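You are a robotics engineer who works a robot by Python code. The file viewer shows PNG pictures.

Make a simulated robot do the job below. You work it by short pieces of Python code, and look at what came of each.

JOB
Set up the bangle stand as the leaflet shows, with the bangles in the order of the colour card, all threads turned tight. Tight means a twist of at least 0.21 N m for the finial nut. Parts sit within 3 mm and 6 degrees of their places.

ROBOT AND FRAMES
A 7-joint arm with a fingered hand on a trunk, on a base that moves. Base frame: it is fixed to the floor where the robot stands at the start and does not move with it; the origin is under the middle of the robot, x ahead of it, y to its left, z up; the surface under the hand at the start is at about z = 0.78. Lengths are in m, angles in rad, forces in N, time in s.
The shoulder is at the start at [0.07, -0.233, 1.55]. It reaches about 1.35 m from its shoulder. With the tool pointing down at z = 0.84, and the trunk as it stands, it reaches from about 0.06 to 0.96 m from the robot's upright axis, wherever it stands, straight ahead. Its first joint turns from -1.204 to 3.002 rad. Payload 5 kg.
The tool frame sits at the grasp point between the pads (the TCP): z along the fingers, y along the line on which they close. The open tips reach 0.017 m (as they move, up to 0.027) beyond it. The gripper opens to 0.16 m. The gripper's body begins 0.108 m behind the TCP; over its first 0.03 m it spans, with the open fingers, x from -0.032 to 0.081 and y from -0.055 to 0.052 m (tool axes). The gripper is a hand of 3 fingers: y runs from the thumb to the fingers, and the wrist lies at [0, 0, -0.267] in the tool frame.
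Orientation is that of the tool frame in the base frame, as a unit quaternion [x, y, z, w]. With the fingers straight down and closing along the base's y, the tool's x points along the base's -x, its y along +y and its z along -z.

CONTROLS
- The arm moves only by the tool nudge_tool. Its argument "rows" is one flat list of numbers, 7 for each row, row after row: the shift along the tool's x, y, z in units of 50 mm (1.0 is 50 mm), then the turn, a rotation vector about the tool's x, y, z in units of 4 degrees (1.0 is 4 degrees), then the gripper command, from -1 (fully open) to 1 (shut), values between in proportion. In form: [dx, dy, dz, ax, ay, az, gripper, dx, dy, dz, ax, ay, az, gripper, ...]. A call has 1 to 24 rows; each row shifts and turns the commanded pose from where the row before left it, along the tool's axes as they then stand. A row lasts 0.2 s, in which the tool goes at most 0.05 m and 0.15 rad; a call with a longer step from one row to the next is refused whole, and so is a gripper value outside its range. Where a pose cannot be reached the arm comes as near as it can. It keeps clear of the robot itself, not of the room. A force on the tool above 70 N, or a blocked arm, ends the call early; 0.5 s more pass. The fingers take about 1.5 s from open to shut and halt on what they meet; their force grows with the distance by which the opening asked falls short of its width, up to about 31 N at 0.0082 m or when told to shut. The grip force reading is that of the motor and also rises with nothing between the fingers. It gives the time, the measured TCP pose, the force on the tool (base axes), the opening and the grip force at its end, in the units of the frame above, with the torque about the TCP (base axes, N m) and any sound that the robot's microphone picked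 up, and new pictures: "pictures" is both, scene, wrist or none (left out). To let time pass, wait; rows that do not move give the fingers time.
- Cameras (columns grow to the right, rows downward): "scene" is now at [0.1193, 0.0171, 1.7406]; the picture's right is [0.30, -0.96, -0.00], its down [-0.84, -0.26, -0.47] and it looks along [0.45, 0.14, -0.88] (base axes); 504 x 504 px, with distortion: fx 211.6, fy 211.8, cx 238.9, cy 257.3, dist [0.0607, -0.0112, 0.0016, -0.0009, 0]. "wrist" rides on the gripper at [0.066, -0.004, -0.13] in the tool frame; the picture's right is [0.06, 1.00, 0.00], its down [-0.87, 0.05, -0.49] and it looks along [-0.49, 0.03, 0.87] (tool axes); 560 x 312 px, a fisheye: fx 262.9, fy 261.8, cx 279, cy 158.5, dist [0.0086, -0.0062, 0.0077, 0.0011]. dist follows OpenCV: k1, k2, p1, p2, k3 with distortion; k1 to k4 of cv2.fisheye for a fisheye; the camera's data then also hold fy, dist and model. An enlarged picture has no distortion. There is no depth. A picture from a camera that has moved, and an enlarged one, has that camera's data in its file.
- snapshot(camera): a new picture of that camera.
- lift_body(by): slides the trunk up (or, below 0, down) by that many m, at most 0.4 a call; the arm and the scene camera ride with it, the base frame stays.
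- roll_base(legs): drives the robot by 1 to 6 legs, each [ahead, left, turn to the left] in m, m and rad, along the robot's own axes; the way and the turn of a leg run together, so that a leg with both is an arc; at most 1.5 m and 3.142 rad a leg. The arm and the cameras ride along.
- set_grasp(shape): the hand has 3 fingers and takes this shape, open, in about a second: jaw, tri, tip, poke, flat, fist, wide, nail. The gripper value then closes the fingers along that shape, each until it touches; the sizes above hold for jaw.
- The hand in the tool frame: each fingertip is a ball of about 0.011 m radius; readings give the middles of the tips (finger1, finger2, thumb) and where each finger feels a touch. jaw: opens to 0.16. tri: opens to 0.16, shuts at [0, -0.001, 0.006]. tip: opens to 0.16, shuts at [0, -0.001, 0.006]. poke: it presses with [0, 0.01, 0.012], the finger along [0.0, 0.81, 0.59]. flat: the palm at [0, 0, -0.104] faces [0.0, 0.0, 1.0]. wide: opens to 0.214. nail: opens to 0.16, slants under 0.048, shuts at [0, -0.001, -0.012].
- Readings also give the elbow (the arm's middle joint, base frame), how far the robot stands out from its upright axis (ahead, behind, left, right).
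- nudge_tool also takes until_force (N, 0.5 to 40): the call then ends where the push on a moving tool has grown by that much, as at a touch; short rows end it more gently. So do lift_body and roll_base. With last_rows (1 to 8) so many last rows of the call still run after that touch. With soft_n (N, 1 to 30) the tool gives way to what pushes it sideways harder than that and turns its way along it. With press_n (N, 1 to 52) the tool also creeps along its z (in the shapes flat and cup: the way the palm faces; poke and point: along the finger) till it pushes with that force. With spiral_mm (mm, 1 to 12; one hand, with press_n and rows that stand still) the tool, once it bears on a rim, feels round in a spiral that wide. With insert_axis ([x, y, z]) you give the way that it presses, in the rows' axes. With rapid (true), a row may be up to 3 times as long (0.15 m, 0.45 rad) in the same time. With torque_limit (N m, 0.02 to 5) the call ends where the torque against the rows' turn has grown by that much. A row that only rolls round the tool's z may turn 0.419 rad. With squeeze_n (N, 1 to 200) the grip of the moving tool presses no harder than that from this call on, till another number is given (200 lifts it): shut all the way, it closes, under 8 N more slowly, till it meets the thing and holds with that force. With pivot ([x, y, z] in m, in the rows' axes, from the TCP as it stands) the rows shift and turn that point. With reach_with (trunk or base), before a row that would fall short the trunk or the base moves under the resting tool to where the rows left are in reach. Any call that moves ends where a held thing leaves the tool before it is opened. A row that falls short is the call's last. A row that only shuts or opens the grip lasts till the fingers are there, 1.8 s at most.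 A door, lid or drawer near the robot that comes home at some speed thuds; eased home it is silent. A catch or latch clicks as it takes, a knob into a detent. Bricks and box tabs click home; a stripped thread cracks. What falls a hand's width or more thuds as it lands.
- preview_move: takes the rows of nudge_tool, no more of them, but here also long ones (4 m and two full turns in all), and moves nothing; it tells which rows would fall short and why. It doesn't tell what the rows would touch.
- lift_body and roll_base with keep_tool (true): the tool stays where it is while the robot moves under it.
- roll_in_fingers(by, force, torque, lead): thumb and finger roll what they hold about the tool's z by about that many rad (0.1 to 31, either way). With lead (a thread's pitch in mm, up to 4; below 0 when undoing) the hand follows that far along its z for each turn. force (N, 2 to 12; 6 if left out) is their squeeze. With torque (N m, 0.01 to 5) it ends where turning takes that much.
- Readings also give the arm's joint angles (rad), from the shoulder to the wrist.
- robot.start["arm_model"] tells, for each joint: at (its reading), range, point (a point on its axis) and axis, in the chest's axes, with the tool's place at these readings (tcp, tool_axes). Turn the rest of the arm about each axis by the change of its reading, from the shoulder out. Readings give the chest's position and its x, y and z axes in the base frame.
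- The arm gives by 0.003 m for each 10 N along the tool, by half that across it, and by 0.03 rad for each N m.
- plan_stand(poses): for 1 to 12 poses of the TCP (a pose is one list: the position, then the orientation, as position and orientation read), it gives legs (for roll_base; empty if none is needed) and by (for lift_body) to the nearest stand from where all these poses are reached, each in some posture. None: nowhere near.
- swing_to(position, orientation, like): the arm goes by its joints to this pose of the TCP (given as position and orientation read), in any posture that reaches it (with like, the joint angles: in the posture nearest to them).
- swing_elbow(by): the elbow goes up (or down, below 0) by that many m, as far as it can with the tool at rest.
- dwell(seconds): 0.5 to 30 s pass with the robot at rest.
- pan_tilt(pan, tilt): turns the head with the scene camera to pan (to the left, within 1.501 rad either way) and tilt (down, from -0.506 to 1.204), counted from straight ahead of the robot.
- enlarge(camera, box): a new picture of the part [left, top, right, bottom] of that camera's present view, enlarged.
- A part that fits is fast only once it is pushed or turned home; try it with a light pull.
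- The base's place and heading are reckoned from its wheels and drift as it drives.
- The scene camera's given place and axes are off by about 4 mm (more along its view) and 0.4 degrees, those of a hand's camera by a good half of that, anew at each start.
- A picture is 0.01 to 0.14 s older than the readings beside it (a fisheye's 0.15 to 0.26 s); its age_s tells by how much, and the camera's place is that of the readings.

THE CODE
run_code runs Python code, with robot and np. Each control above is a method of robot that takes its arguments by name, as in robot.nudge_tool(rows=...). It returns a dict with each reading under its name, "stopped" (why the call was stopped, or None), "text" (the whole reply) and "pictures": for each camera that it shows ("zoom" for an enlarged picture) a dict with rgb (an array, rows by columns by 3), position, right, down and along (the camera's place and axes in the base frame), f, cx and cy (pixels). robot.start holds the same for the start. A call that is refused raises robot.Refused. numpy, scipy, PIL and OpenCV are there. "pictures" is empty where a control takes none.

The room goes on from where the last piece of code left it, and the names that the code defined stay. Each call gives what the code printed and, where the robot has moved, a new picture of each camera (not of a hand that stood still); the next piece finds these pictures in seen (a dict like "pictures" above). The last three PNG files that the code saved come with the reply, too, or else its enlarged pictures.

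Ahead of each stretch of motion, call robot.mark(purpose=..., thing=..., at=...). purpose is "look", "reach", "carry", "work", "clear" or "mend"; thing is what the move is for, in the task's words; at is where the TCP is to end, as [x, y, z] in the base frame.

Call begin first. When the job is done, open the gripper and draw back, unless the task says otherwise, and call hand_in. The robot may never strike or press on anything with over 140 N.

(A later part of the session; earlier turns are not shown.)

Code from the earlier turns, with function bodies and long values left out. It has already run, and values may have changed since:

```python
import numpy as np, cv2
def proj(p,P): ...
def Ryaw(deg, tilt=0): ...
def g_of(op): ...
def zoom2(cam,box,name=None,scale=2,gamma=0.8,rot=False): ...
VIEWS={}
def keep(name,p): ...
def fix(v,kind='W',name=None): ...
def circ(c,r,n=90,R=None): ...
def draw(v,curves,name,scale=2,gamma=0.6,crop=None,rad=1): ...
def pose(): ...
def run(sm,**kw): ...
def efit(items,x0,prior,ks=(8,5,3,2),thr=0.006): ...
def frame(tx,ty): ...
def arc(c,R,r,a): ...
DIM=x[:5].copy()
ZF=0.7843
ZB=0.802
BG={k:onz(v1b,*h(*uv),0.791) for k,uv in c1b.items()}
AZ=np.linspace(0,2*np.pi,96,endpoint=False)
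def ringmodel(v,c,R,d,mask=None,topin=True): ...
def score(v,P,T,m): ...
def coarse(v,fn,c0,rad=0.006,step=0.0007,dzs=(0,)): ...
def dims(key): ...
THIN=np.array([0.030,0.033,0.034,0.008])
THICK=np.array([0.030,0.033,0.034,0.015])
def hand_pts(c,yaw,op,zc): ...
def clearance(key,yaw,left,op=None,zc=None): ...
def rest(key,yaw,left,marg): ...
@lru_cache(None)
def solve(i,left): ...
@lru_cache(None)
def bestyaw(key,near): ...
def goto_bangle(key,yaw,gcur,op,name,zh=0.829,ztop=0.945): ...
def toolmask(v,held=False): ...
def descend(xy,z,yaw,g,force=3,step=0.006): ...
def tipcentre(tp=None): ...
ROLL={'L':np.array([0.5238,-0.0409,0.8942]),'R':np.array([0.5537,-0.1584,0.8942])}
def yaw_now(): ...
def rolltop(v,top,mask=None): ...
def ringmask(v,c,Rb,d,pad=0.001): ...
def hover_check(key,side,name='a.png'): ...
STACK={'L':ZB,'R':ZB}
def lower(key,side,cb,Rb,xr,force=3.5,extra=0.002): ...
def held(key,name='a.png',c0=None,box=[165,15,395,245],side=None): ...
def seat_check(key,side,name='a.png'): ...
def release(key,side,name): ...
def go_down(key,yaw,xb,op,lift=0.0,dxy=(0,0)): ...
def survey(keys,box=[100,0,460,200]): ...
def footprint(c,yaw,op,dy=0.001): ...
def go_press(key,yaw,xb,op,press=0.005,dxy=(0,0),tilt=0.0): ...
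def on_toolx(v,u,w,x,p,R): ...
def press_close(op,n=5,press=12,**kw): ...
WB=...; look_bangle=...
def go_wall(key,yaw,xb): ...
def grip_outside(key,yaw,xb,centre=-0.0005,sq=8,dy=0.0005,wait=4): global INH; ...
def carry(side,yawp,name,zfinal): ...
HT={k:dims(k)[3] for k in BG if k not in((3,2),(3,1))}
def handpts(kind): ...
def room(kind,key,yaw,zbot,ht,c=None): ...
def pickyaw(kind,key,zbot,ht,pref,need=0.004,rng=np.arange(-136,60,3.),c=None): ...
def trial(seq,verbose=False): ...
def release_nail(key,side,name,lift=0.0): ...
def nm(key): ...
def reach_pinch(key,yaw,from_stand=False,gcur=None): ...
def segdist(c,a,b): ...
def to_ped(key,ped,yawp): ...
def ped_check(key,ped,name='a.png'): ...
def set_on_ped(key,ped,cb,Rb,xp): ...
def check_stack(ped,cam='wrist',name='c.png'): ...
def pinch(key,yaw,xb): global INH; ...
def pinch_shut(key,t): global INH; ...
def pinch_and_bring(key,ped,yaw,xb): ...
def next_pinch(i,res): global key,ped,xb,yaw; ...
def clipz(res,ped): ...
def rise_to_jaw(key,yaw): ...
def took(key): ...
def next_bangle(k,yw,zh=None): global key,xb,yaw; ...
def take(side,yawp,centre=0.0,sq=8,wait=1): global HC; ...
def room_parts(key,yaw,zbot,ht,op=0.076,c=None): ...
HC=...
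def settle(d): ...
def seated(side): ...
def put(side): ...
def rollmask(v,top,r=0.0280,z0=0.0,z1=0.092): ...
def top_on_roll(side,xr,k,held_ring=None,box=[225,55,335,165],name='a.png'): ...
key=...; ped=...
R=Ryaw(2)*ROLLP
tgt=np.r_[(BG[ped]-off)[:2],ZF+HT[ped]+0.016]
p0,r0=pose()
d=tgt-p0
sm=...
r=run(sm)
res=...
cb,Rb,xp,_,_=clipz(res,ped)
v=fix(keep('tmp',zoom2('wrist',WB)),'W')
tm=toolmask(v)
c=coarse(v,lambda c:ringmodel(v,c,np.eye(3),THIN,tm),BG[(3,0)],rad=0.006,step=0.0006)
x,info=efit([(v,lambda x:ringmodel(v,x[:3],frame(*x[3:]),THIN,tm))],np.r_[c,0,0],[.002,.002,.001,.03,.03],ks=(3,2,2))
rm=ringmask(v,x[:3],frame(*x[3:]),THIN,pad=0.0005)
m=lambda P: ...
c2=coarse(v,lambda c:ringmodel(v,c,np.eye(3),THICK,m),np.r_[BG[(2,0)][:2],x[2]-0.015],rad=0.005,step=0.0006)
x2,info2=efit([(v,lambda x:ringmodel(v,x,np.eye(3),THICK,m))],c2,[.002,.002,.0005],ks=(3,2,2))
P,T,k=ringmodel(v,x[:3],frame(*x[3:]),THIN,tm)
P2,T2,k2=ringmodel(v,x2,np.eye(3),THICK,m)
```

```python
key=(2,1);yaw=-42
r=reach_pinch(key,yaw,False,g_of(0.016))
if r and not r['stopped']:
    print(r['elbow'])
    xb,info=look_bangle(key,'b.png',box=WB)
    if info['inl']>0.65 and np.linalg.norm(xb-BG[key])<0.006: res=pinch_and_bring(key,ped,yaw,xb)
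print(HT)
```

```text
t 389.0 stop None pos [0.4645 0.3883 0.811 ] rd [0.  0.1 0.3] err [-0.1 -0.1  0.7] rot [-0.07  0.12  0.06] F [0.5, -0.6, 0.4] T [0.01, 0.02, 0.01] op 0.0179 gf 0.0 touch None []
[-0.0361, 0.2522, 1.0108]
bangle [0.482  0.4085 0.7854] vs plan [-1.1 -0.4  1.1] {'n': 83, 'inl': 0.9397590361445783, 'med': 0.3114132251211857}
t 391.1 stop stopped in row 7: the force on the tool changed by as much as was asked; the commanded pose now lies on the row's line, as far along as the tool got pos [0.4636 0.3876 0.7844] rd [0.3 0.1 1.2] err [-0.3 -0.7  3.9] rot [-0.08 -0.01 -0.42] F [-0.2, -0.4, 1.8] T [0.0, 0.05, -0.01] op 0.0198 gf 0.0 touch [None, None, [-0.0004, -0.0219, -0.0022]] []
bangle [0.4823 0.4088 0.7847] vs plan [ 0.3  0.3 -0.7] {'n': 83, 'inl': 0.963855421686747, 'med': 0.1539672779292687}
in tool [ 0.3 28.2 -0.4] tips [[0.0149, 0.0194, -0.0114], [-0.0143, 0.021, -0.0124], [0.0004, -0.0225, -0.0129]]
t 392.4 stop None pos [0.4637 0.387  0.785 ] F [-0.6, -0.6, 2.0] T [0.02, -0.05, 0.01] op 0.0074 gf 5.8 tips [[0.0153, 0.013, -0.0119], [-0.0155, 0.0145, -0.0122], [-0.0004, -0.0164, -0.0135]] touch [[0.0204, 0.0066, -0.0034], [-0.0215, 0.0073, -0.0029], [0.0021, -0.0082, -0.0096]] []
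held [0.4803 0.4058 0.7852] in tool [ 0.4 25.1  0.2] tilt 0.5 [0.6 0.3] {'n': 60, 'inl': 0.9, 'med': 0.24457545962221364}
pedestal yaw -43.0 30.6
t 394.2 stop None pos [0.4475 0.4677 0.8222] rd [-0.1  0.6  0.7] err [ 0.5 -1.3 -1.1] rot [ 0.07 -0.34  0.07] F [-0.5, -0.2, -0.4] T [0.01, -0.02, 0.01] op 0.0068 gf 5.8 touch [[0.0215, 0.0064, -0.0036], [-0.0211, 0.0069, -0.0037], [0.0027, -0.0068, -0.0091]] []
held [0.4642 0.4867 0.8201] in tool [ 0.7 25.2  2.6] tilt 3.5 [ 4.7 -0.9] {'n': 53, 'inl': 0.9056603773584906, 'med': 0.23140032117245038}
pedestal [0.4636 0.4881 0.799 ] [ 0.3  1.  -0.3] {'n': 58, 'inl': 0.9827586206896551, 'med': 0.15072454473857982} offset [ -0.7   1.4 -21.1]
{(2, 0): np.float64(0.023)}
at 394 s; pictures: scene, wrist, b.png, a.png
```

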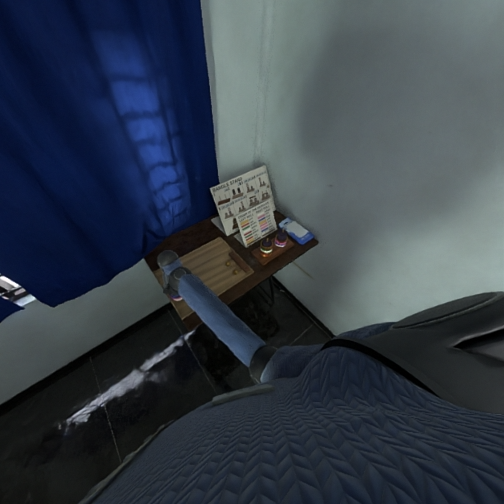

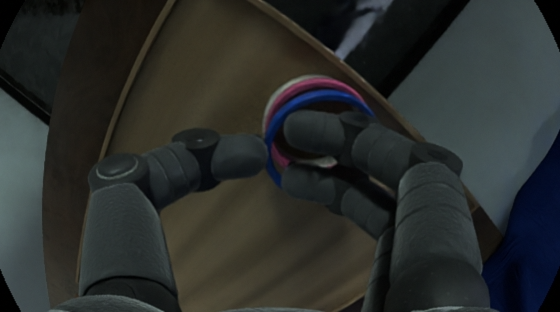

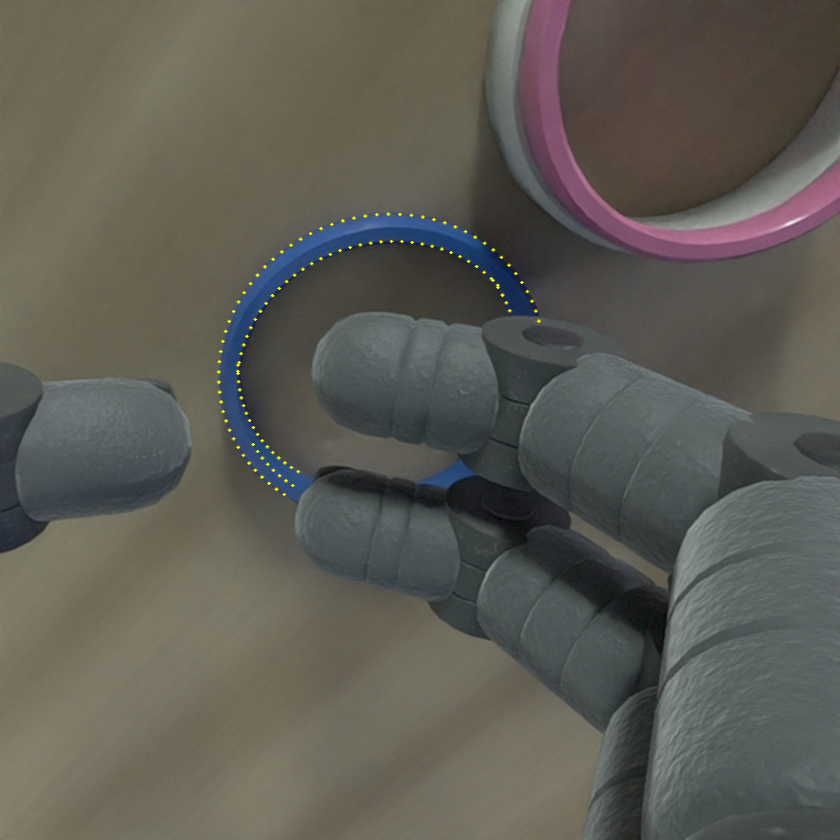

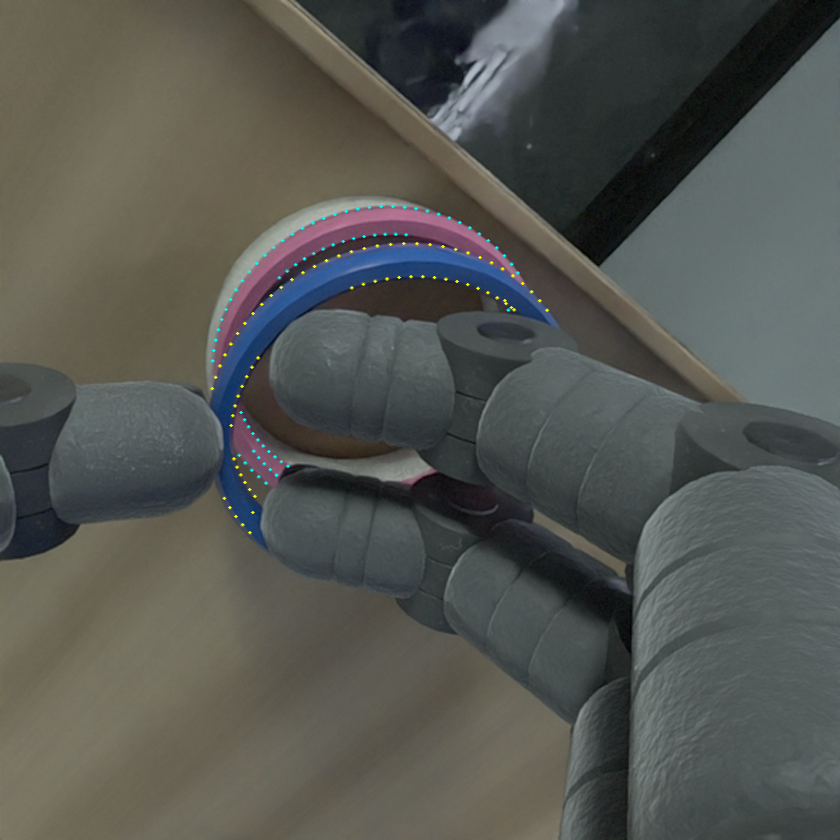

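```python
cb,Rb,xp,_,_=clipz(res,ped);xp=xp-[0.0003,0.0008,0]
if set_on_ped(key,ped,cb,Rb,xp):
    yaw=-55
    rise_to_jaw(key,yaw)
    xb,info=look_bangle(key,'a.png')
print(HT)
```

```text
t 395.3 stop None pos [0.4445 0.4706 0.8069] rd [-0.2 -1.9  1. ] err [-2.1  2.2 -0.7] rot [ 0.14 -0.    0.02] F [-0.1, -0.3, 1.5] T [0.09, 0.0, 0.03] op 0.0067 gf 6.0 touch [[0.0218, 0.006, -0.0025], [-0.0211, 0.0069, -0.0027], [0.0016, -0.0078, -0.009]] []
t 396.2 stop None pos [0.4448 0.471  0.8066] F [-0.1, 0.5, 0.0] T [0.0, -0.01, 0.03] op 0.014 gf 0.0 tips [[0.0148, 0.0179, -0.0112], [-0.0148, 0.018, -0.0111], [0.0008, -0.0193, -0.0134]] touch None []
t 397.7 stop None pos [0.463  0.4845 0.848 ] rd [-0.5  0.6  0.7] err [ 0.2 -2.3  0.7] rot [-0.03  0.14  0.14] F [-0.1, 0.0, 1.1] T [-0.01, 0.02, -0.01] op 0.0148 gf 0.0 touch None []
0.1513 [[0.0149, 0.0869, 0.0075], [-0.0149, 0.086, 0.0072], [0.0, -0.0901, 0.0053]] [0.463  0.4848 0.8479]
bangle [0.4628 0.4888 0.8075] vs plan [-0.5  1.7  0.2] {'n': 181, 'inl': 0.9558011049723757, 'med': 0.36719103424240446}
{(2, 0): np.float64(0.031)}
at 399 s; pictures: scene, wrist, a.png
```

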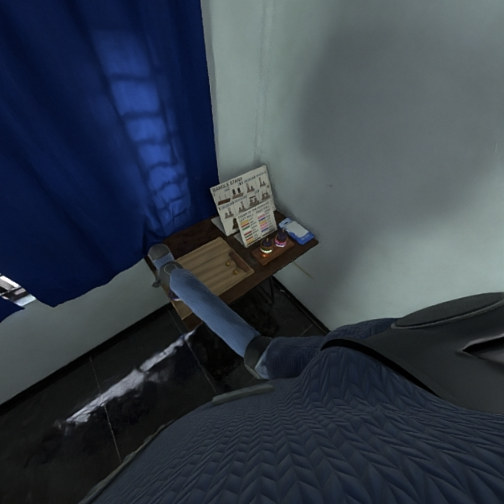

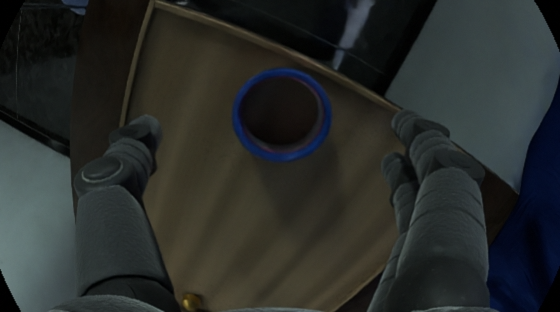

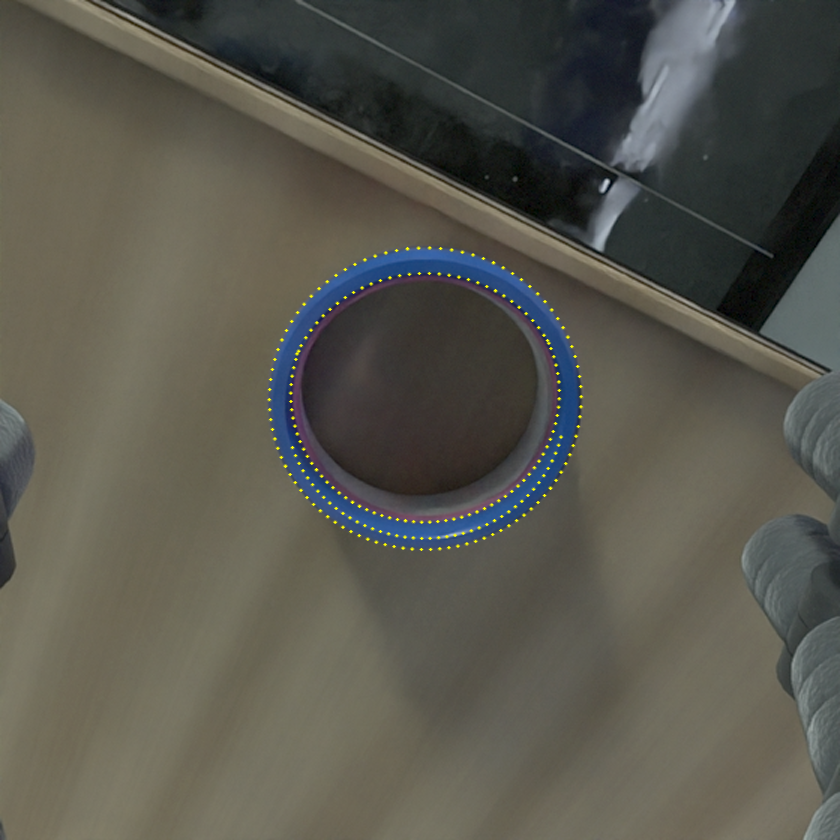

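```python
print(take('R',-60,centre=0.0005,sq=8,wait=4))
```

```text
t 400.9 stop None pos [0.4616 0.4886 0.821 ] rd [0.4 1.5 1.9] err [-0.8  0.1 -1. ] rot [ 0.01  0.12 -0.29] F [-0.3, 0.4, -0.5] T [0.01, 0.02, -0.01] op 0.0753 gf 0.0 touch None []
t 402.2 stop None pos [0.4619 0.4891 0.8205] F [-0.6, 0.4, -0.1] T [-0.02, -0.01, -0.01] op 0.0595 gf 8.3 tips [[0.0148, 0.0403, 0.0064], [-0.0156, 0.0417, 0.0063], [-0.0001, -0.0417, 0.0054]] touch [[0.0119, 0.032, 0.0057], [-0.0137, 0.0332, 0.0061], [-0.0006, -0.0321, 0.0048]] []
held [0.4623 0.4883 0.807 ] in tool [-1.  -0.1 13.5] tilt 0.5 [-0.3  0.5] {'n': 150, 'inl': 0.8733333333333333, 'med': 0.23816181368966272}
tips over the top edge (mm) [-0.9 -0.8  0.1]
t 407.8 stop None pos [ 0.5564 -0.1563  0.9186] rd [-0.2 -0.1  0.3] err [3.1 1.2 3.6] rot [-0.05 -0.08  0.05] F [-0.6, -0.3, 0.0] T [0.03, 0.0, -0.03] op 0.0595 gf 7.7 touch [[0.0118, 0.0314, 0.0067], [-0.0134, 0.0329, 0.0053], [-0.0015, -0.0322, 0.0066]] []
held [ 0.5573 -0.1575  0.904 ] in tool [-1.4  0.2 14.7] tilt 0.9 [-0.8  0.3] {'n': 153, 'inl': 0.803921568627451, 'med': 0.41037263654739986}
roll [ 0.5536 -0.1578  0.8937] vs [-0.1  0.6 -0.5] {'n': 54, 'inl': 0.9814814814814815, 'med': 0.1126198185538735} offset [ -3.7  -0.3 -10.3]
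True
at 408 s; pictures: scene, wrist, b.png, a.png
```

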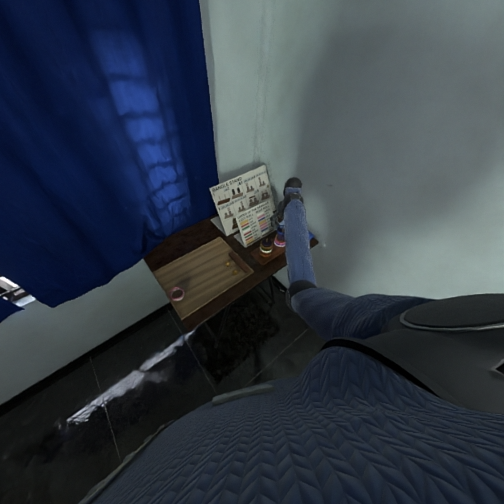

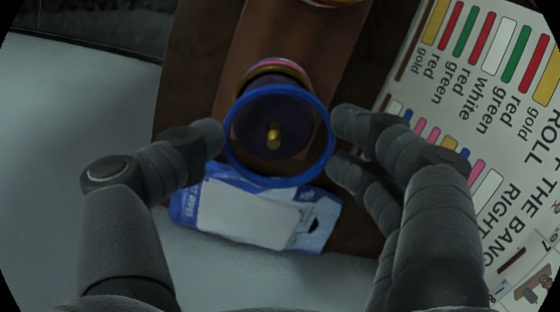

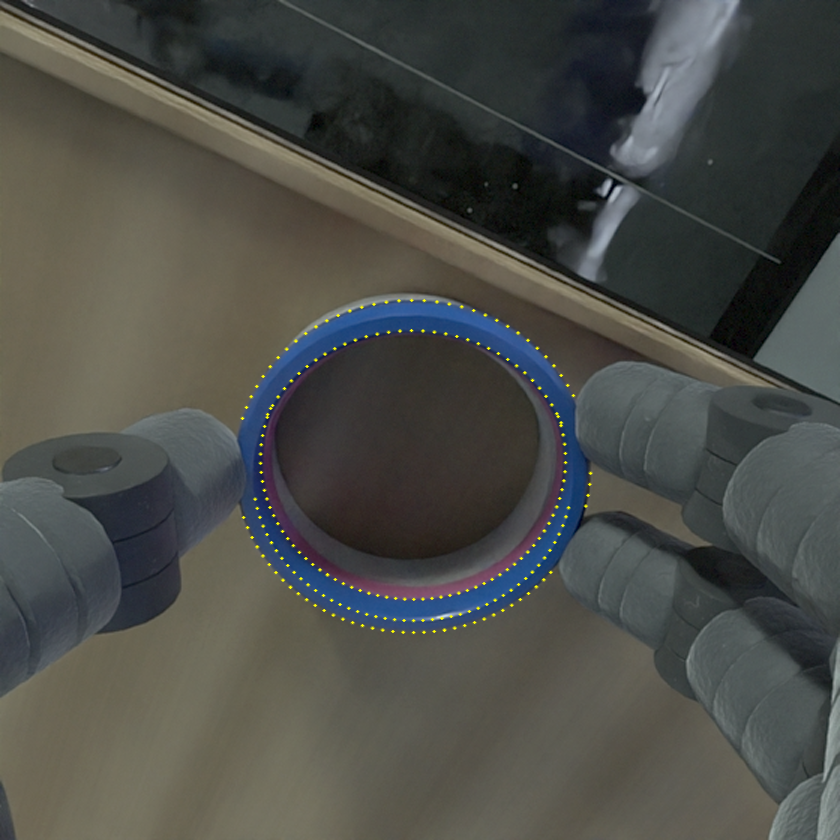

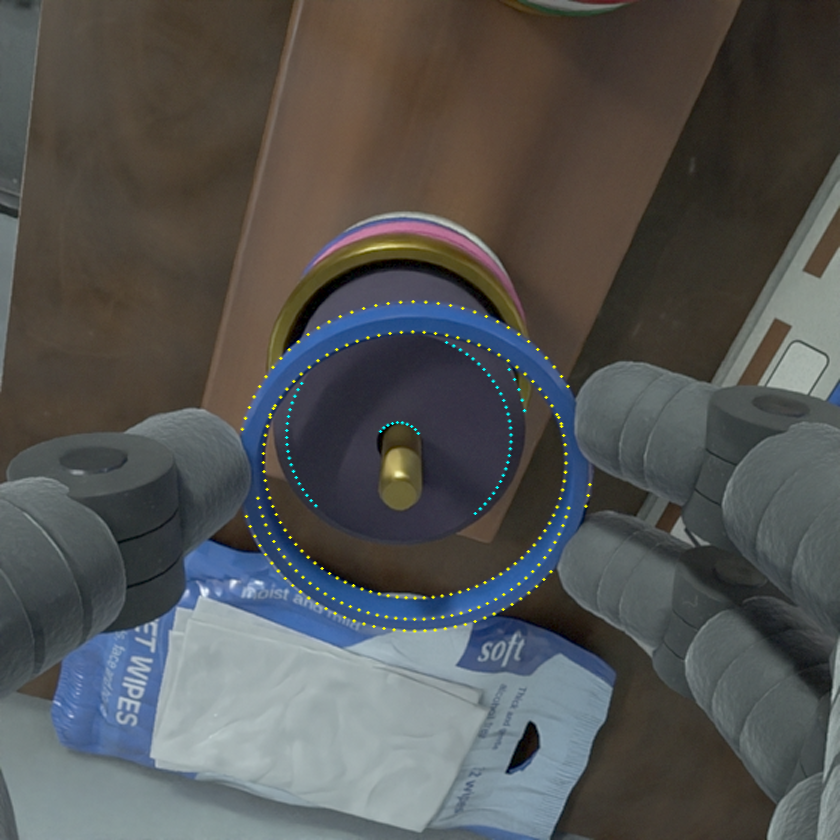

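```python
top_on_roll('R',HC[2],(0,1),(HC[0],HC[1],THIN),name='c.png')
RODOFF={'R':np.array([0.0005,0.0003,0]),'L':np.zeros(3)}
def put(side):
    cb,Rb,xr,i1,i2=HC
    r,short=lower(key,side,cb,Rb,xr+RODOFF[side],extra=0.0015)
    off,o2=seated(side);print('along the ray to its seat',(o2*1000).round(1))
    if short>0.003 or off[2]>0.004: return False
    e=(off+o2)/2-RODOFF[side]
    if np.linalg.norm(e[:2])>0.0019 or off[2]>0.0015:
        settle([-e[0],-e[1],-max(off[2],0)-0.0003]);off,o2=seated(side);e=(off+o2)/2-RODOFF[side]
    return np.linalg.norm(e[:2])<0.002 and off[2]<0.002
ok=put('R');print(ok)
if ok:
    release(key,'R',nm(key));print(STACK,HT)
    print([(y,round(room('jaw',(2,0),y,0.0215,HT)*1000,1)) for y in range(-100,-40,6)])
    print(next_bangle((3,0),-64))
```

```text
gold bangle off the axis [-0.3 -0.4 -2.4] {'n': 69, 'inl': 0.8405797101449275, 'med': 0.3429061768401596}
t 410.4 stop None pos [ 0.5525 -0.1554  0.8705] rd [1.2 1.6 0.3] err [-0.8  0.9  1.7] rot [0.07 0.01 0.  ] F [-0.3, 0.7, 0.7] T [-0.01, -0.02, -0.02] op 0.0595 gf 8.3 touch [[0.0114, 0.0315, 0.0057], [-0.0134, 0.0324, 0.0065], [-0.0015, -0.0321, 0.0056]] []
short of the expected seat by 0.2 mm
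roll [ 0.5527 -0.1581  0.8926] {'n': 92, 'inl': 0.9565217391304348, 'med': 0.1414432025257617} bangle off its seat (mm) [0.7 1.6 1.3]
along the ray to its seat [1.  1.1 0. ]
True
t 411.6 stop None pos [ 0.5524 -0.1554  0.8707] F [0.7, 0.3, 1.3] T [-0.03, 0.01, 0.0] op 0.0789 gf 0.1 tips [[0.0145, 0.0507, 0.007], [-0.0151, 0.0513, 0.0064], [0.0002, -0.0512, 0.0053]] touch None []
{'L': np.float64(0.8870000000000001), 'R': np.float64(0.8640000000000001)} {(2, 0): np.float64(0.023)}
[(-100, np.float64(11.9)), (-94, np.float64(16.3)), (-88, np.float64(20.9)), (-82, np.float64(20.6)), (-76, np.float64(15.8)), (-70, np.float64(11.3)), (-64, np.float64(7.3)), (-58, np.float64(2.7)), (-52, np.float64(0.0)), (-46, np.float64(-0.5))]
t 416.8 stop None pos [0.4639 0.4854 0.8346] rd [ 0.3 -1.  -0.7] err [ 1.8 -1.1 -2.7] rot [-0.19 -0.01  0.39] F [0.1, -0.6, 0.1] T [0.01, 0.0, 0.02] op 0.0762 gf 0.0 touch None []
bangle [0.4641 0.4871 0.8001] vs plan [ 0.8 -0.1  0.8] {'n': 165, 'inl': 0.8363636363636363, 'med': 0.48753875960234333}
True
at 417 s; pictures: scene, wrist, c.png, b.png, a.png
```

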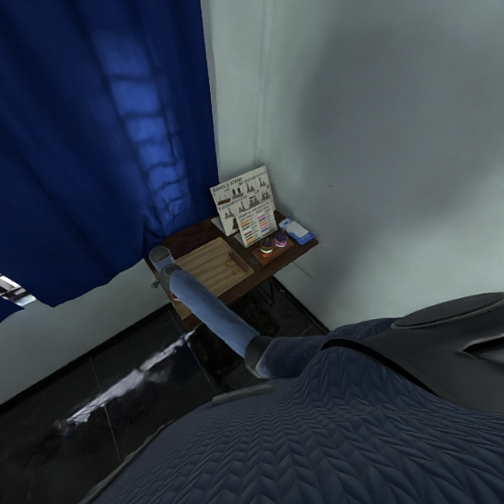

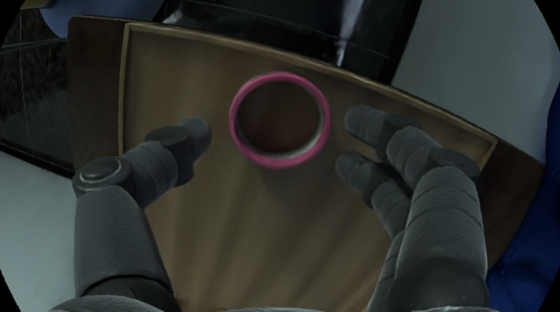

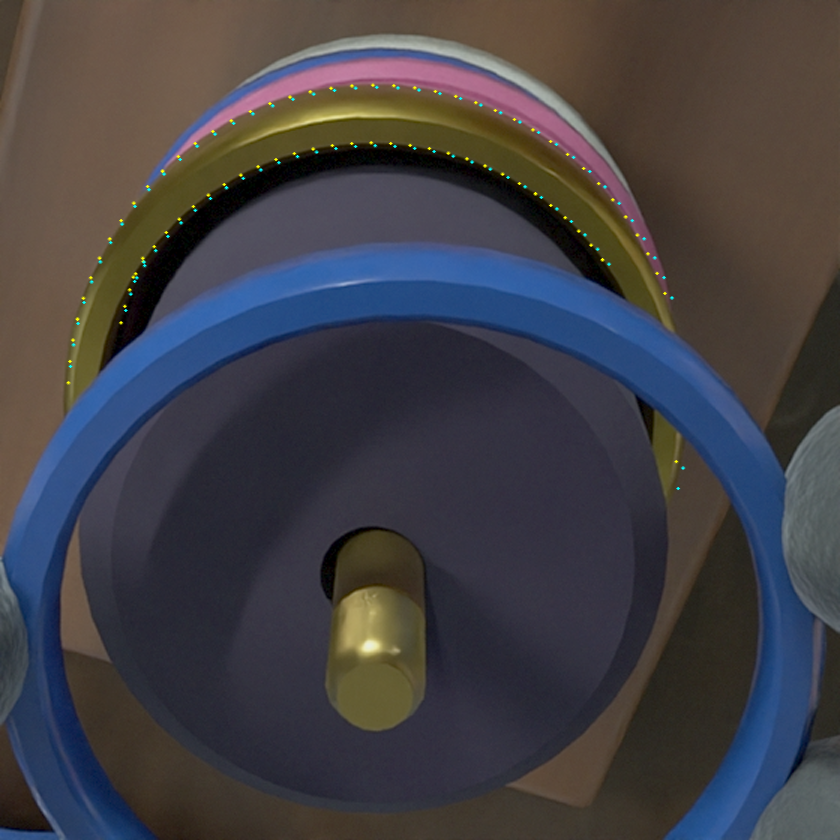

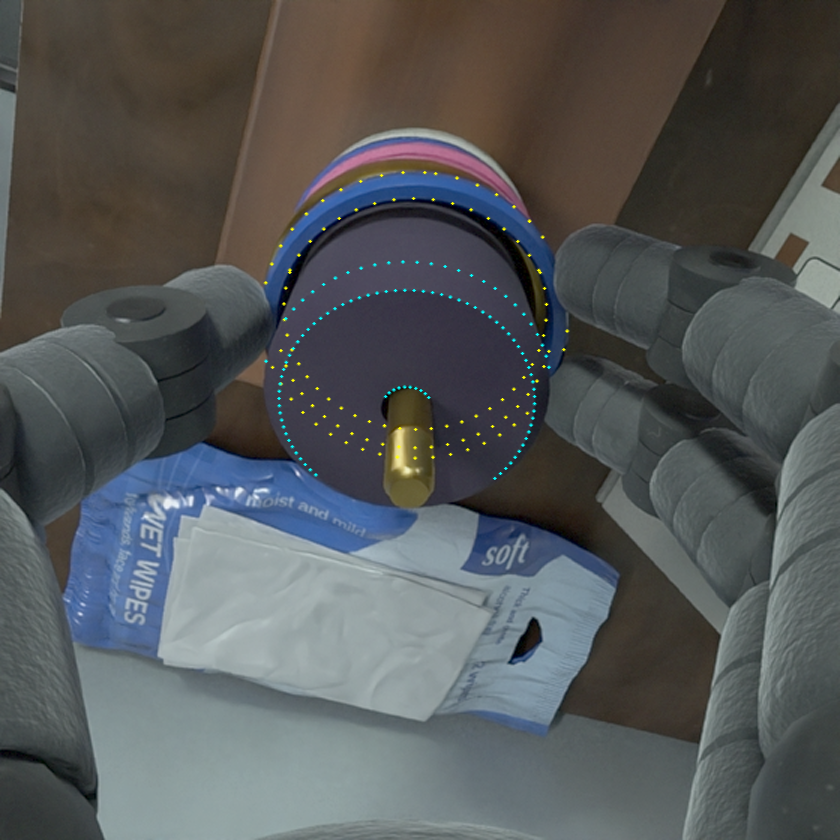

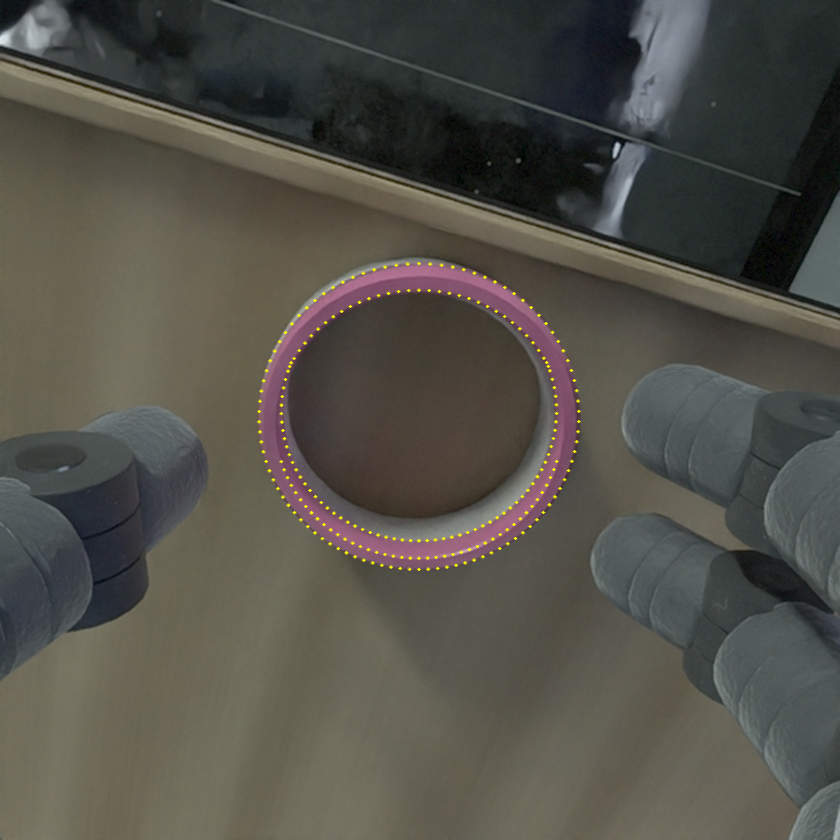

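```python
print(take('R',-70,centre=0.0005,sq=8,wait=1))
```

```text
t 418.4 stop None pos [0.4622 0.4877 0.8144] rd [-1.2  1.   0.3] err [-1.4  0.8 -0.2] rot [-0.    0.06 -0.18] F [0.4, -0.5, 0.0] T [-0.01, 0.0, 0.0] op 0.0762 gf 0.0 touch None []
t 419.7 stop None pos [0.4623 0.4876 0.8144] F [-0.8, -0.6, -0.2] T [-0.01, -0.03, 0.02] op 0.0594 gf 8.0 tips [[0.0146, 0.0395, 0.0061], [-0.0147, 0.0408, 0.0054], [0.0002, -0.041, 0.0051]] touch [[0.0114, 0.0329, 0.0058], [-0.0108, 0.0328, 0.0062], [0.001, -0.0321, 0.0061]] []
held [0.4631 0.4867 0.7988] in tool [-1.1  0.3 15.6] tilt 0.5 [-0.1  0.5] {'n': 147, 'inl': 0.8435374149659864, 'med': 0.41785205298586764}
tips over the top edge (mm) [1.5 2.2 2.5]
t 425.3 stop None pos [ 0.5504 -0.1604  0.9163] rd [-0.6  0.7  0.5] err [-2.7 -2.9 -0.8] rot [-0.14  0.03  0.17] F [-0.3, 0.1, -0.3] T [0.0, 0.02, 0.01] op 0.0592 gf 8.3 touch [[0.0102, 0.033, 0.0062], [-0.0109, 0.0333, 0.006], [0.0003, -0.0315, 0.0063]] []
held [ 0.5508 -0.161   0.9016] in tool [-0.7  0.2 14.6] tilt 0.5 [ 0.4 -0.3] {'n': 154, 'inl': 0.9090909090909091, 'med': 0.3392281705320803}
roll [ 0.5536 -0.1595  0.8932] vs [-0.1 -1.1 -1. ] {'n': 74, 'inl': 1.0, 'med': 0.11915702820094459} offset [ 2.7  1.5 -8.4]
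True
at 425 s; pictures: scene, wrist, b.png, a.png
```

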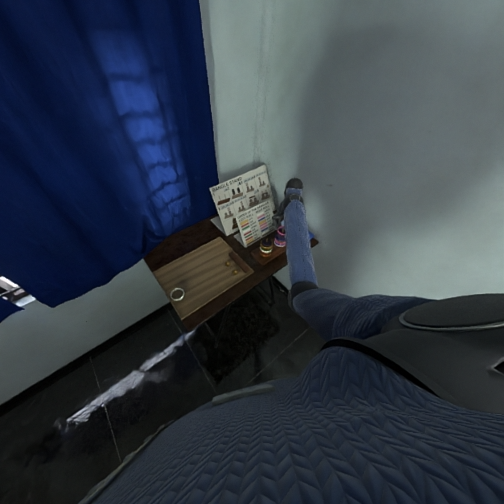

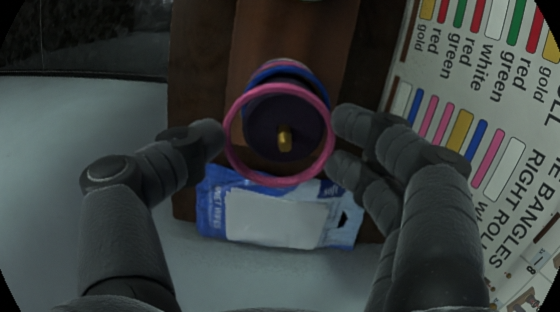

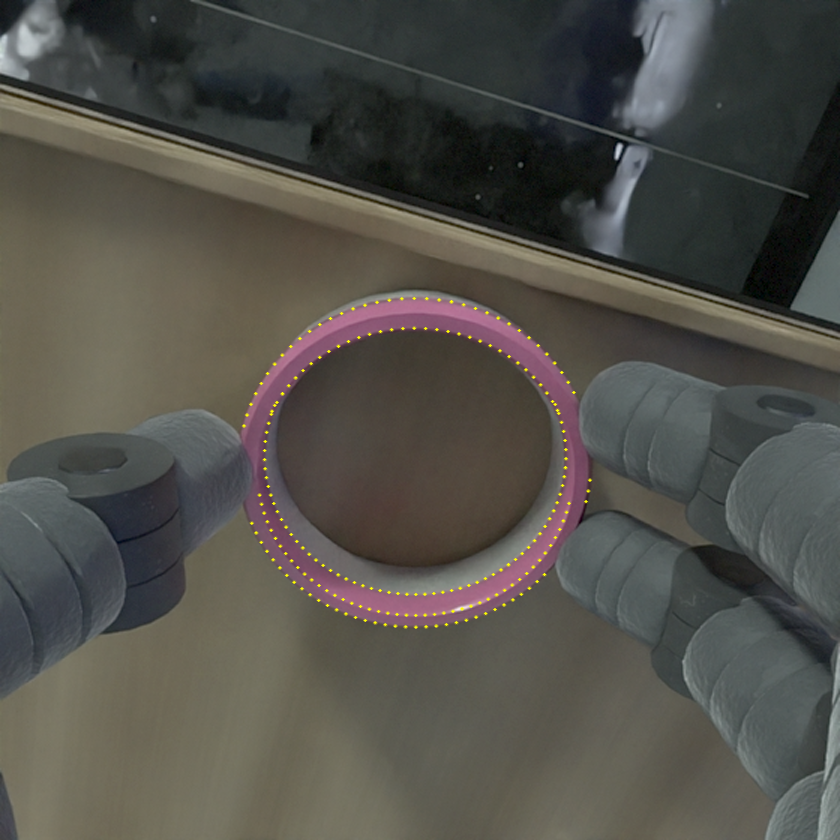

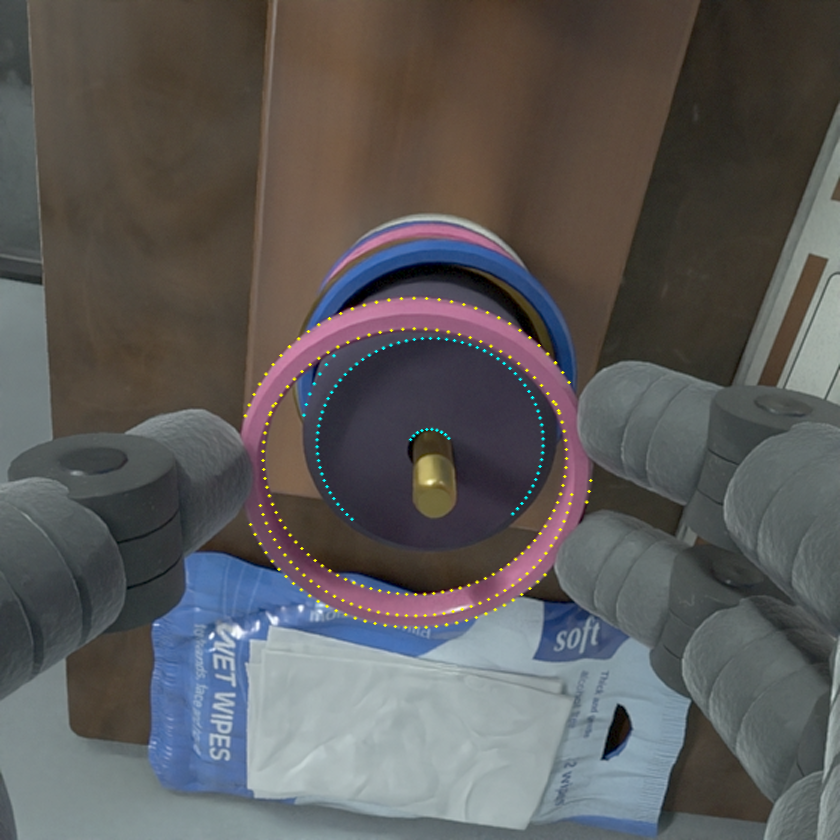

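```python
top_on_roll('R',HC[2],(2,1),(HC[0],HC[1],THIN),box=[230,58,340,168],name='c.png')
```

```text
blue bangle off the axis [  1.2  -1.3 -17.5] {'n': 42, 'inl': 0.6904761904761905, 'med': 0.48418673294896797}
at 425 s; pictures: c.png
```

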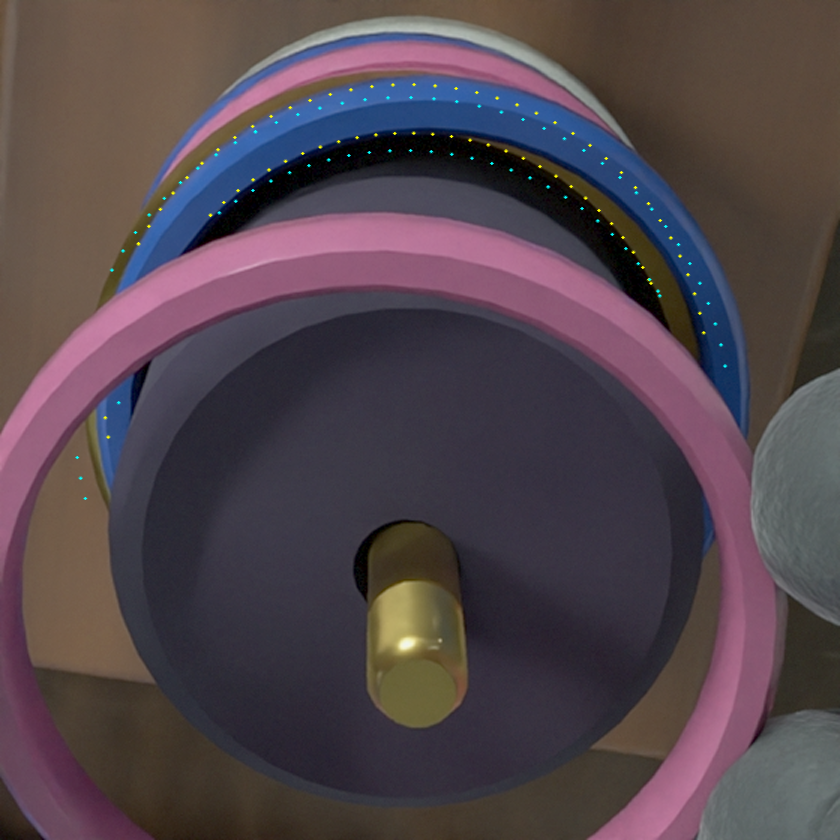

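```python
ORD={'L':['gold','red','green','red','white','green','red','gold'],'R':['white','blue','pink','pink','gold','blue','pink','white']}
def ringz(side,n):
    hs=[0.015 if c in('gold','white') else 0.008 for c in ORD[side][:n]];return np.r_[0,np.cumsum(hs)][:-1],hs
def hidden(v,P,cs,hs,top,skip):
    o=v['position'];hid=np.zeros(len(P),bool)
    def at(z):
        t=(z-o[2])/(P[:,2]-o[2]);return o[:2]+t[:,None]*(P[:,:2]-o[:2]),t<0.9995
    for z in np.arange(0,0.092,0.002):
        Q,f=at(top[2]-z);hid|=f&(np.linalg.norm(Q-top[:2],axis=1)<(0.0275 if z>0.003 else 0.024))
    for j,(c,hh) in enumerate(zip(cs,hs)):
        if j<=skip: continue
        for s in np.linspace(0.02,0.98,7):
            Q,f=at(c[2]+s*hh);r=np.linalg.norm(Q-c[:2],axis=1);hid|=f&(r>0.0297)&(r<0.0342-0.001*(2*s-1)**2)
    return hid
def stackmodel(v,x,side,n,extra=None):
    """x: roll top (3), then xy offsets of the rings"""
    top=x[:3];zs,hs=ringz(side,n);cs=[np.r_[top[:2]+x[3+2*i:5+2*i],top[2]-DIM[4]+zs[i]] for i in range(n)]
    PP=[];TT=[];MM=[];ID=[]
    for i in range(n):
        P,T,m=ringmodel(v,cs[i],np.eye(3),THICK if hs[i]>0.01 else THIN,None,False);N=len(AZ)
        if i<n-1: P,T,m=P[:N],T[:N],m[:N]
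        PP.append(P);TT.append(T);ID+=[i]*len(P)
    P,T,m=rolltop(v,top);PP.append(P);TT.append(T);ID+=[-1]*len(P)
    return PP,TT,np.array(ID),cs,hs
def stackfit(views,side,n,tops,x0=None,ks=(5,4,3,2),name='a.png'):
    """views: list of (view, mask); each view has its own roll top, which absorbs the camera's error"""
    nv=len(views);X0=np.r_[np.concatenate(tops),np.zeros(2*n) if x0 is None else x0]
    for k in ks:
        items=[]
        for j,(v,mk) in enumerate(views):
            xx=np.r_[X0[3*j:3*j+3],X0[3*nv:]];PP,TT,ID,cs,hs=stackmodel(v,xx,side,n)
            M=np.concatenate([~hidden(v,P,cs,hs,xx[:3],i) for i,P in enumerate(PP[:-1])]+[np.ones(len(PP[-1]),bool)])
            if mk is not None: M&=mk(np.vstack(PP))
            def fn(X,j=j,v=v,M=M):
                PP,TT,ID,cs,hs=stackmodel(v,np.r_[X[3*j:3*j+3],X[3*nv:]],side,n);return np.vstack(PP),np.vstack(TT),M
            items.append((v,fn))
        X0,info=efit(items,X0,[.003]*(3*nv)+[.0025]*(2*n),ks=(k,),thr=0.004)
    o=X0[3*nv:].reshape(-1,2)*1000
    print(side,info,'tops',X0[:3*nv].reshape(-1,3))
    for c,q in zip(ORD[side],o): print('  ',c,q.round(1),round(float(np.linalg.norm(q)),1))
    for j,(v,fn) in enumerate(items):
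        P,T,M=fn(X0)
        if name and j<2: draw(v,[P[M]],name if j==0 else 'b.png',scale=2,rad=0.8)
    return X0
def sceneview(c,rad=0.052):
    raw=fix(robot.snapshot(camera='scene')['pictures']['scene'],'S');uv=proj(raw,np.vstack([circ(c+[0,0,0.025],rad),circ(c-[0,0,0.095],rad)]))
    m=(uv.min(0)+uv.max(0))/2;s=max((uv.max(0)-uv.min(0)).max()/2,12)
    return fix(zoom2('scene',[int(m[0]-s),int(m[1]-s),int(m[0]+s),int(m[1]+s)]),'S')
vs=sceneview(ROLL['L'])
c=coarse(vs,lambda c:rolltop(vs,c),ROLL['L'],rad=0.006,step=0.0006);print(c-ROLL['L'])
XL=stackfit([(vs,None)],'L',8,[c])
```

```text
[-0.0012  0.0018  0.    ]
L {'n': 353, 'inl': 0.9150141643059491, 'med': 0.23189418913255874} tops [[ 0.5218 -0.0385  0.8954]]
   gold [-1.2  0.5] 1.3
   red [-0.8  0.5] 0.9
   green [0.5 0.3] 0.5
   red [0.5 0.4] 0.6
   white [-0.8 -0.7] 1.0
   green [-2.5  0.9] 2.6
   red [-0.8  0.2] 0.8
   gold [-1.5  1.4] 2.0
at 425 s; pictures: a.png
```

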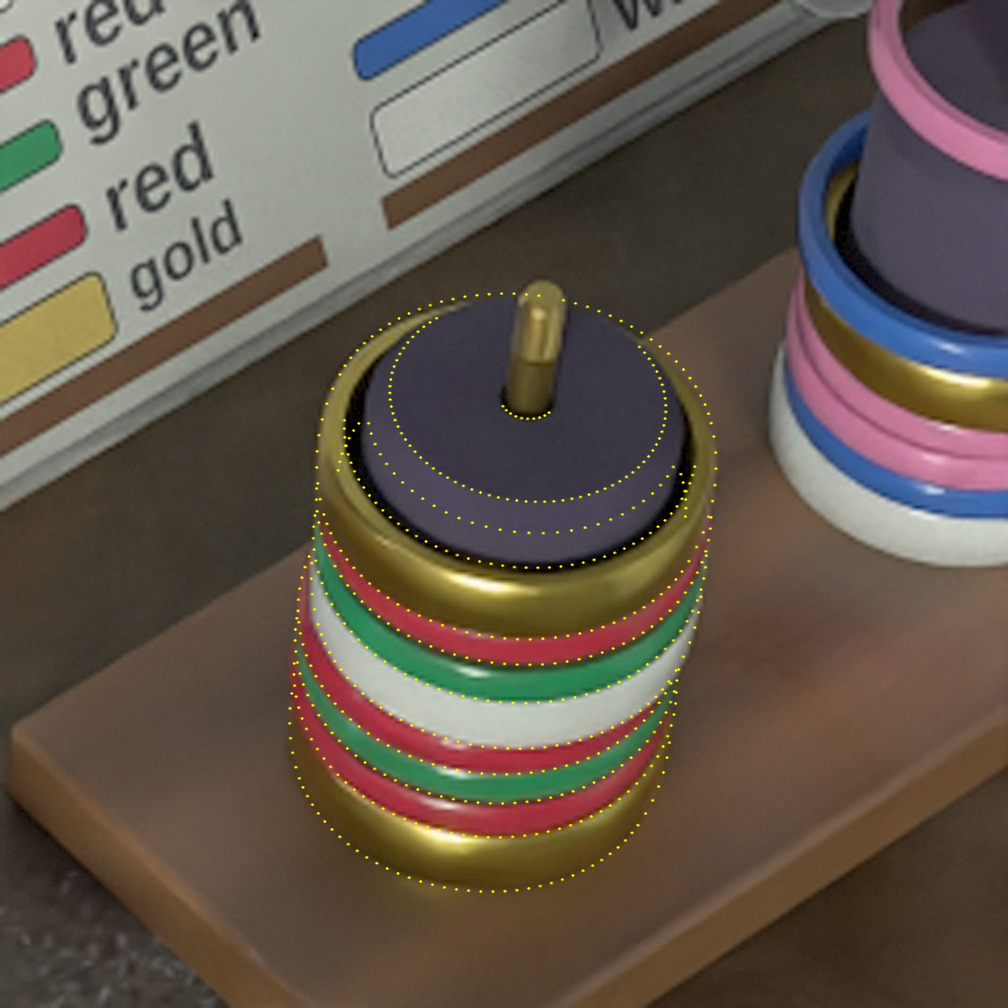

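```python
v=fix(VIEWS['tmp2'],'W');tm=toolmask(v);hm=ringmask(v,HC[0],HC[1],THIN);rm=rollmask(v,HC[2]);m=lambda P:tm(P)&hm(P)&rm(P)
c0=np.r_[HC[2][:2],HC[2][2]-DIM[4]+STACK['R']-ZB-0.008]
c=coarse(v,lambda c:ringmodel(v,c,np.eye(3),THIN,m),c0+Ryaw(-70).apply([0.002,0.002,0]),rad=0.0015,step=0.0002)
x,info=efit([(v,lambda x:ringmodel(v,np.r_[x,c0[2]],np.eye(3),THIN,m))],c[:2],[.002,.002],ks=(4,3,2));print((x-c0[:2])*1000,info)
P,T,k=ringmodel(v,np.r_[x,c0[2]],np.eye(3),THIN,m)
# rod tip and roll top in the same picture
xr2,i2=efit([(v,lambda x:rolltop(v,x,lambda P:tm(P)&hm(P)))],HC[2],[.002,.002,.002],ks=(4,3,2),thr=0.003);print(xr2-HC[2],i2)
def rodtip(c): 
    P,T=arc(c,np.eye(3),0.0032,np.linspace(0,2*np.pi,24,endpoint=False));return P,T,np.ones(len(P),bool)
t0=np.r_[xr2[:2],xr2[2]+0.0235]
t=coarse(v,rodtip,t0,rad=0.002,step=0.0002);print((t-t0)*1000)
draw(v,[P[k],rodtip(t)[0]],'a.png',scale=1.5)
```

```text
[1.1048 2.6805] {'n': 47, 'inl': 0.9361702127659575, 'med': 0.23372623066752435}
[0.0001 0.0001 0.0003] {'n': 78, 'inl': 0.9230769230769231, 'med': 0.16289102527204155}
[0.2 0.  0. ]
at 425 s; pictures: a.png
```

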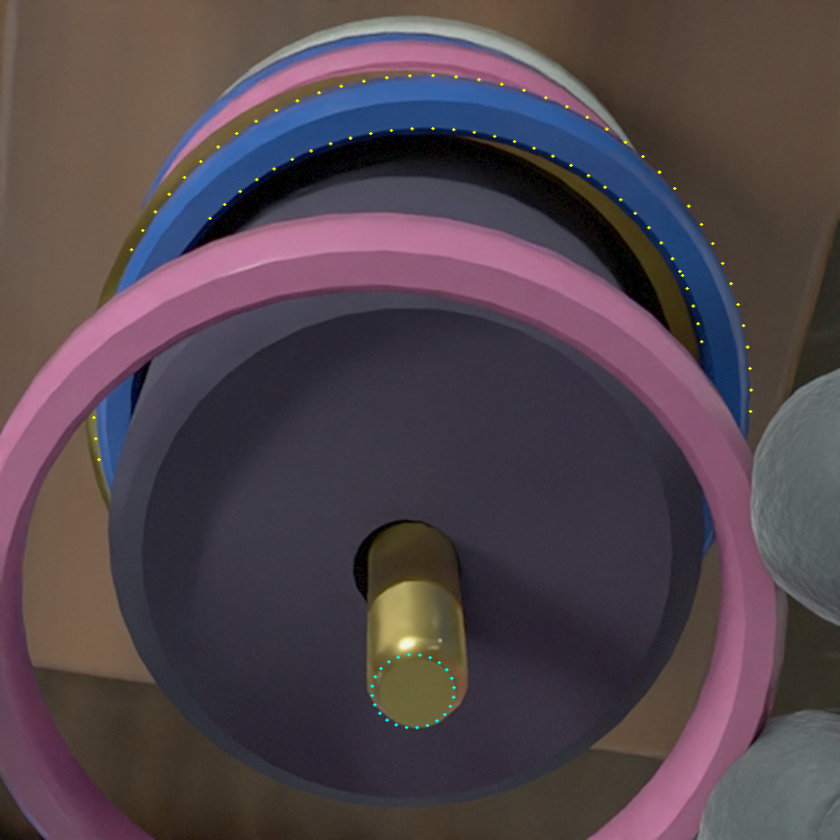

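```python
def put(side):
    cb,Rb,xr,i1,i2=HC
    r,short=lower(key,side,cb,Rb,xr+RODOFF[side],extra=0.0028)
    off,o2=seated(side);print('along the ray to its seat',(o2*1000).round(1))
    if short>0.003 or off[2]>0.004: return False
    e=(off+o2)/2-RODOFF[side]
    if np.linalg.norm(e[:2])>0.0018 or off[2]>0.0003:
        settle([-e[0],-e[1],-max(off[2]+0.001,0)-0.0003]);off,o2=seated(side);e=(off+o2)/2-RODOFF[side]
    return np.linalg.norm(e[:2])<0.0019 and off[2]<0.001
ok=put('R');print(ok)
if ok:
    release(key,'R',nm(key));print(STACK,HT)
    if next_bangle((2,0),-80):
        vs=sceneview(ROLL['R'])
        c=coarse(vs,lambda c:rolltop(vs,c),ROLL['R'],rad=0.006,step=0.0006);print(c-ROLL['R'])
        x0=np.zeros(14);x0[10:12]=[0.001,0.002]
        XR=stackfit([(vs,None)],'R',7,[c],x0=x0,name='c.png')
```

```text
t 427.6 stop None pos [ 0.5523 -0.1581  0.8759] rd [0.1 1.5 0. ] err [-1.3  0.5  1. ] rot [-0.03  0.04 -0.11] F [0.2, 0.3, 0.0] T [0.01, -0.02, 0.01] op 0.0592 gf 8.1 touch [[0.0113, 0.0332, 0.0065], [-0.0109, 0.0336, 0.0063], [0.0001, -0.0317, 0.0066]] []
short of the expected seat by -1.8 mm
roll [ 0.5526 -0.1595  0.893 ] {'n': 85, 'inl': 0.9882352941176471, 'med': 0.1574531253403903} bangle off its seat (mm) [ 0.1  0.8 -1.6]
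along the ray to its seat [-0.2  1.5  0. ]
True
t 428.8 stop None pos [ 0.5521 -0.1581  0.8755] F [0.1, 0.3, -0.2] T [0.0, 0.0, 0.0] op 0.0792 gf 0.1 tips [[0.0146, 0.0503, 0.0076], [-0.0151, 0.0509, 0.0063], [-0.0002, -0.0519, 0.0052]] touch None []
{'L': np.float64(0.8870000000000001), 'R': np.float64(0.8720000000000001)} {(2, 0): np.float64(0.015)}
t 433.1 stop None pos [0.4633 0.4879 0.8305] rd [-0.6  1.7  0.5] err [1.3 1.  1.2] rot [ 0.25  0.08 -0.18] F [0.3, -0.2, -0.2] T [0.0, -0.01, 0.0] op 0.0763 gf 0.1 touch None []
bangle [0.4626 0.487  0.7802] vs plan [-0.7 -0.1 -4.1] {'n': 183, 'inl': 0.8306010928961749, 'med': 0.43965677820545723}
[-0.0012  0.0018  0.    ]
R {'n': 377, 'inl': 0.9549071618037135, 'med': 0.22933592178405593} tops [[ 0.5511 -0.1553  0.896 ]]
   white [1.5 0.3] 1.5
   blue [-0.4  0.7] 0.8
   pink [-0.1  1.2] 1.2
   pink [-0.4  0.9] 1.0
   gold [-0.9  0.3] 0.9
   blue [-0.2  3.6] 3.6
   pink [-1.6  1.9] 2.4
at 433 s; pictures: scene, wrist, b.png, a.png, c.png
```

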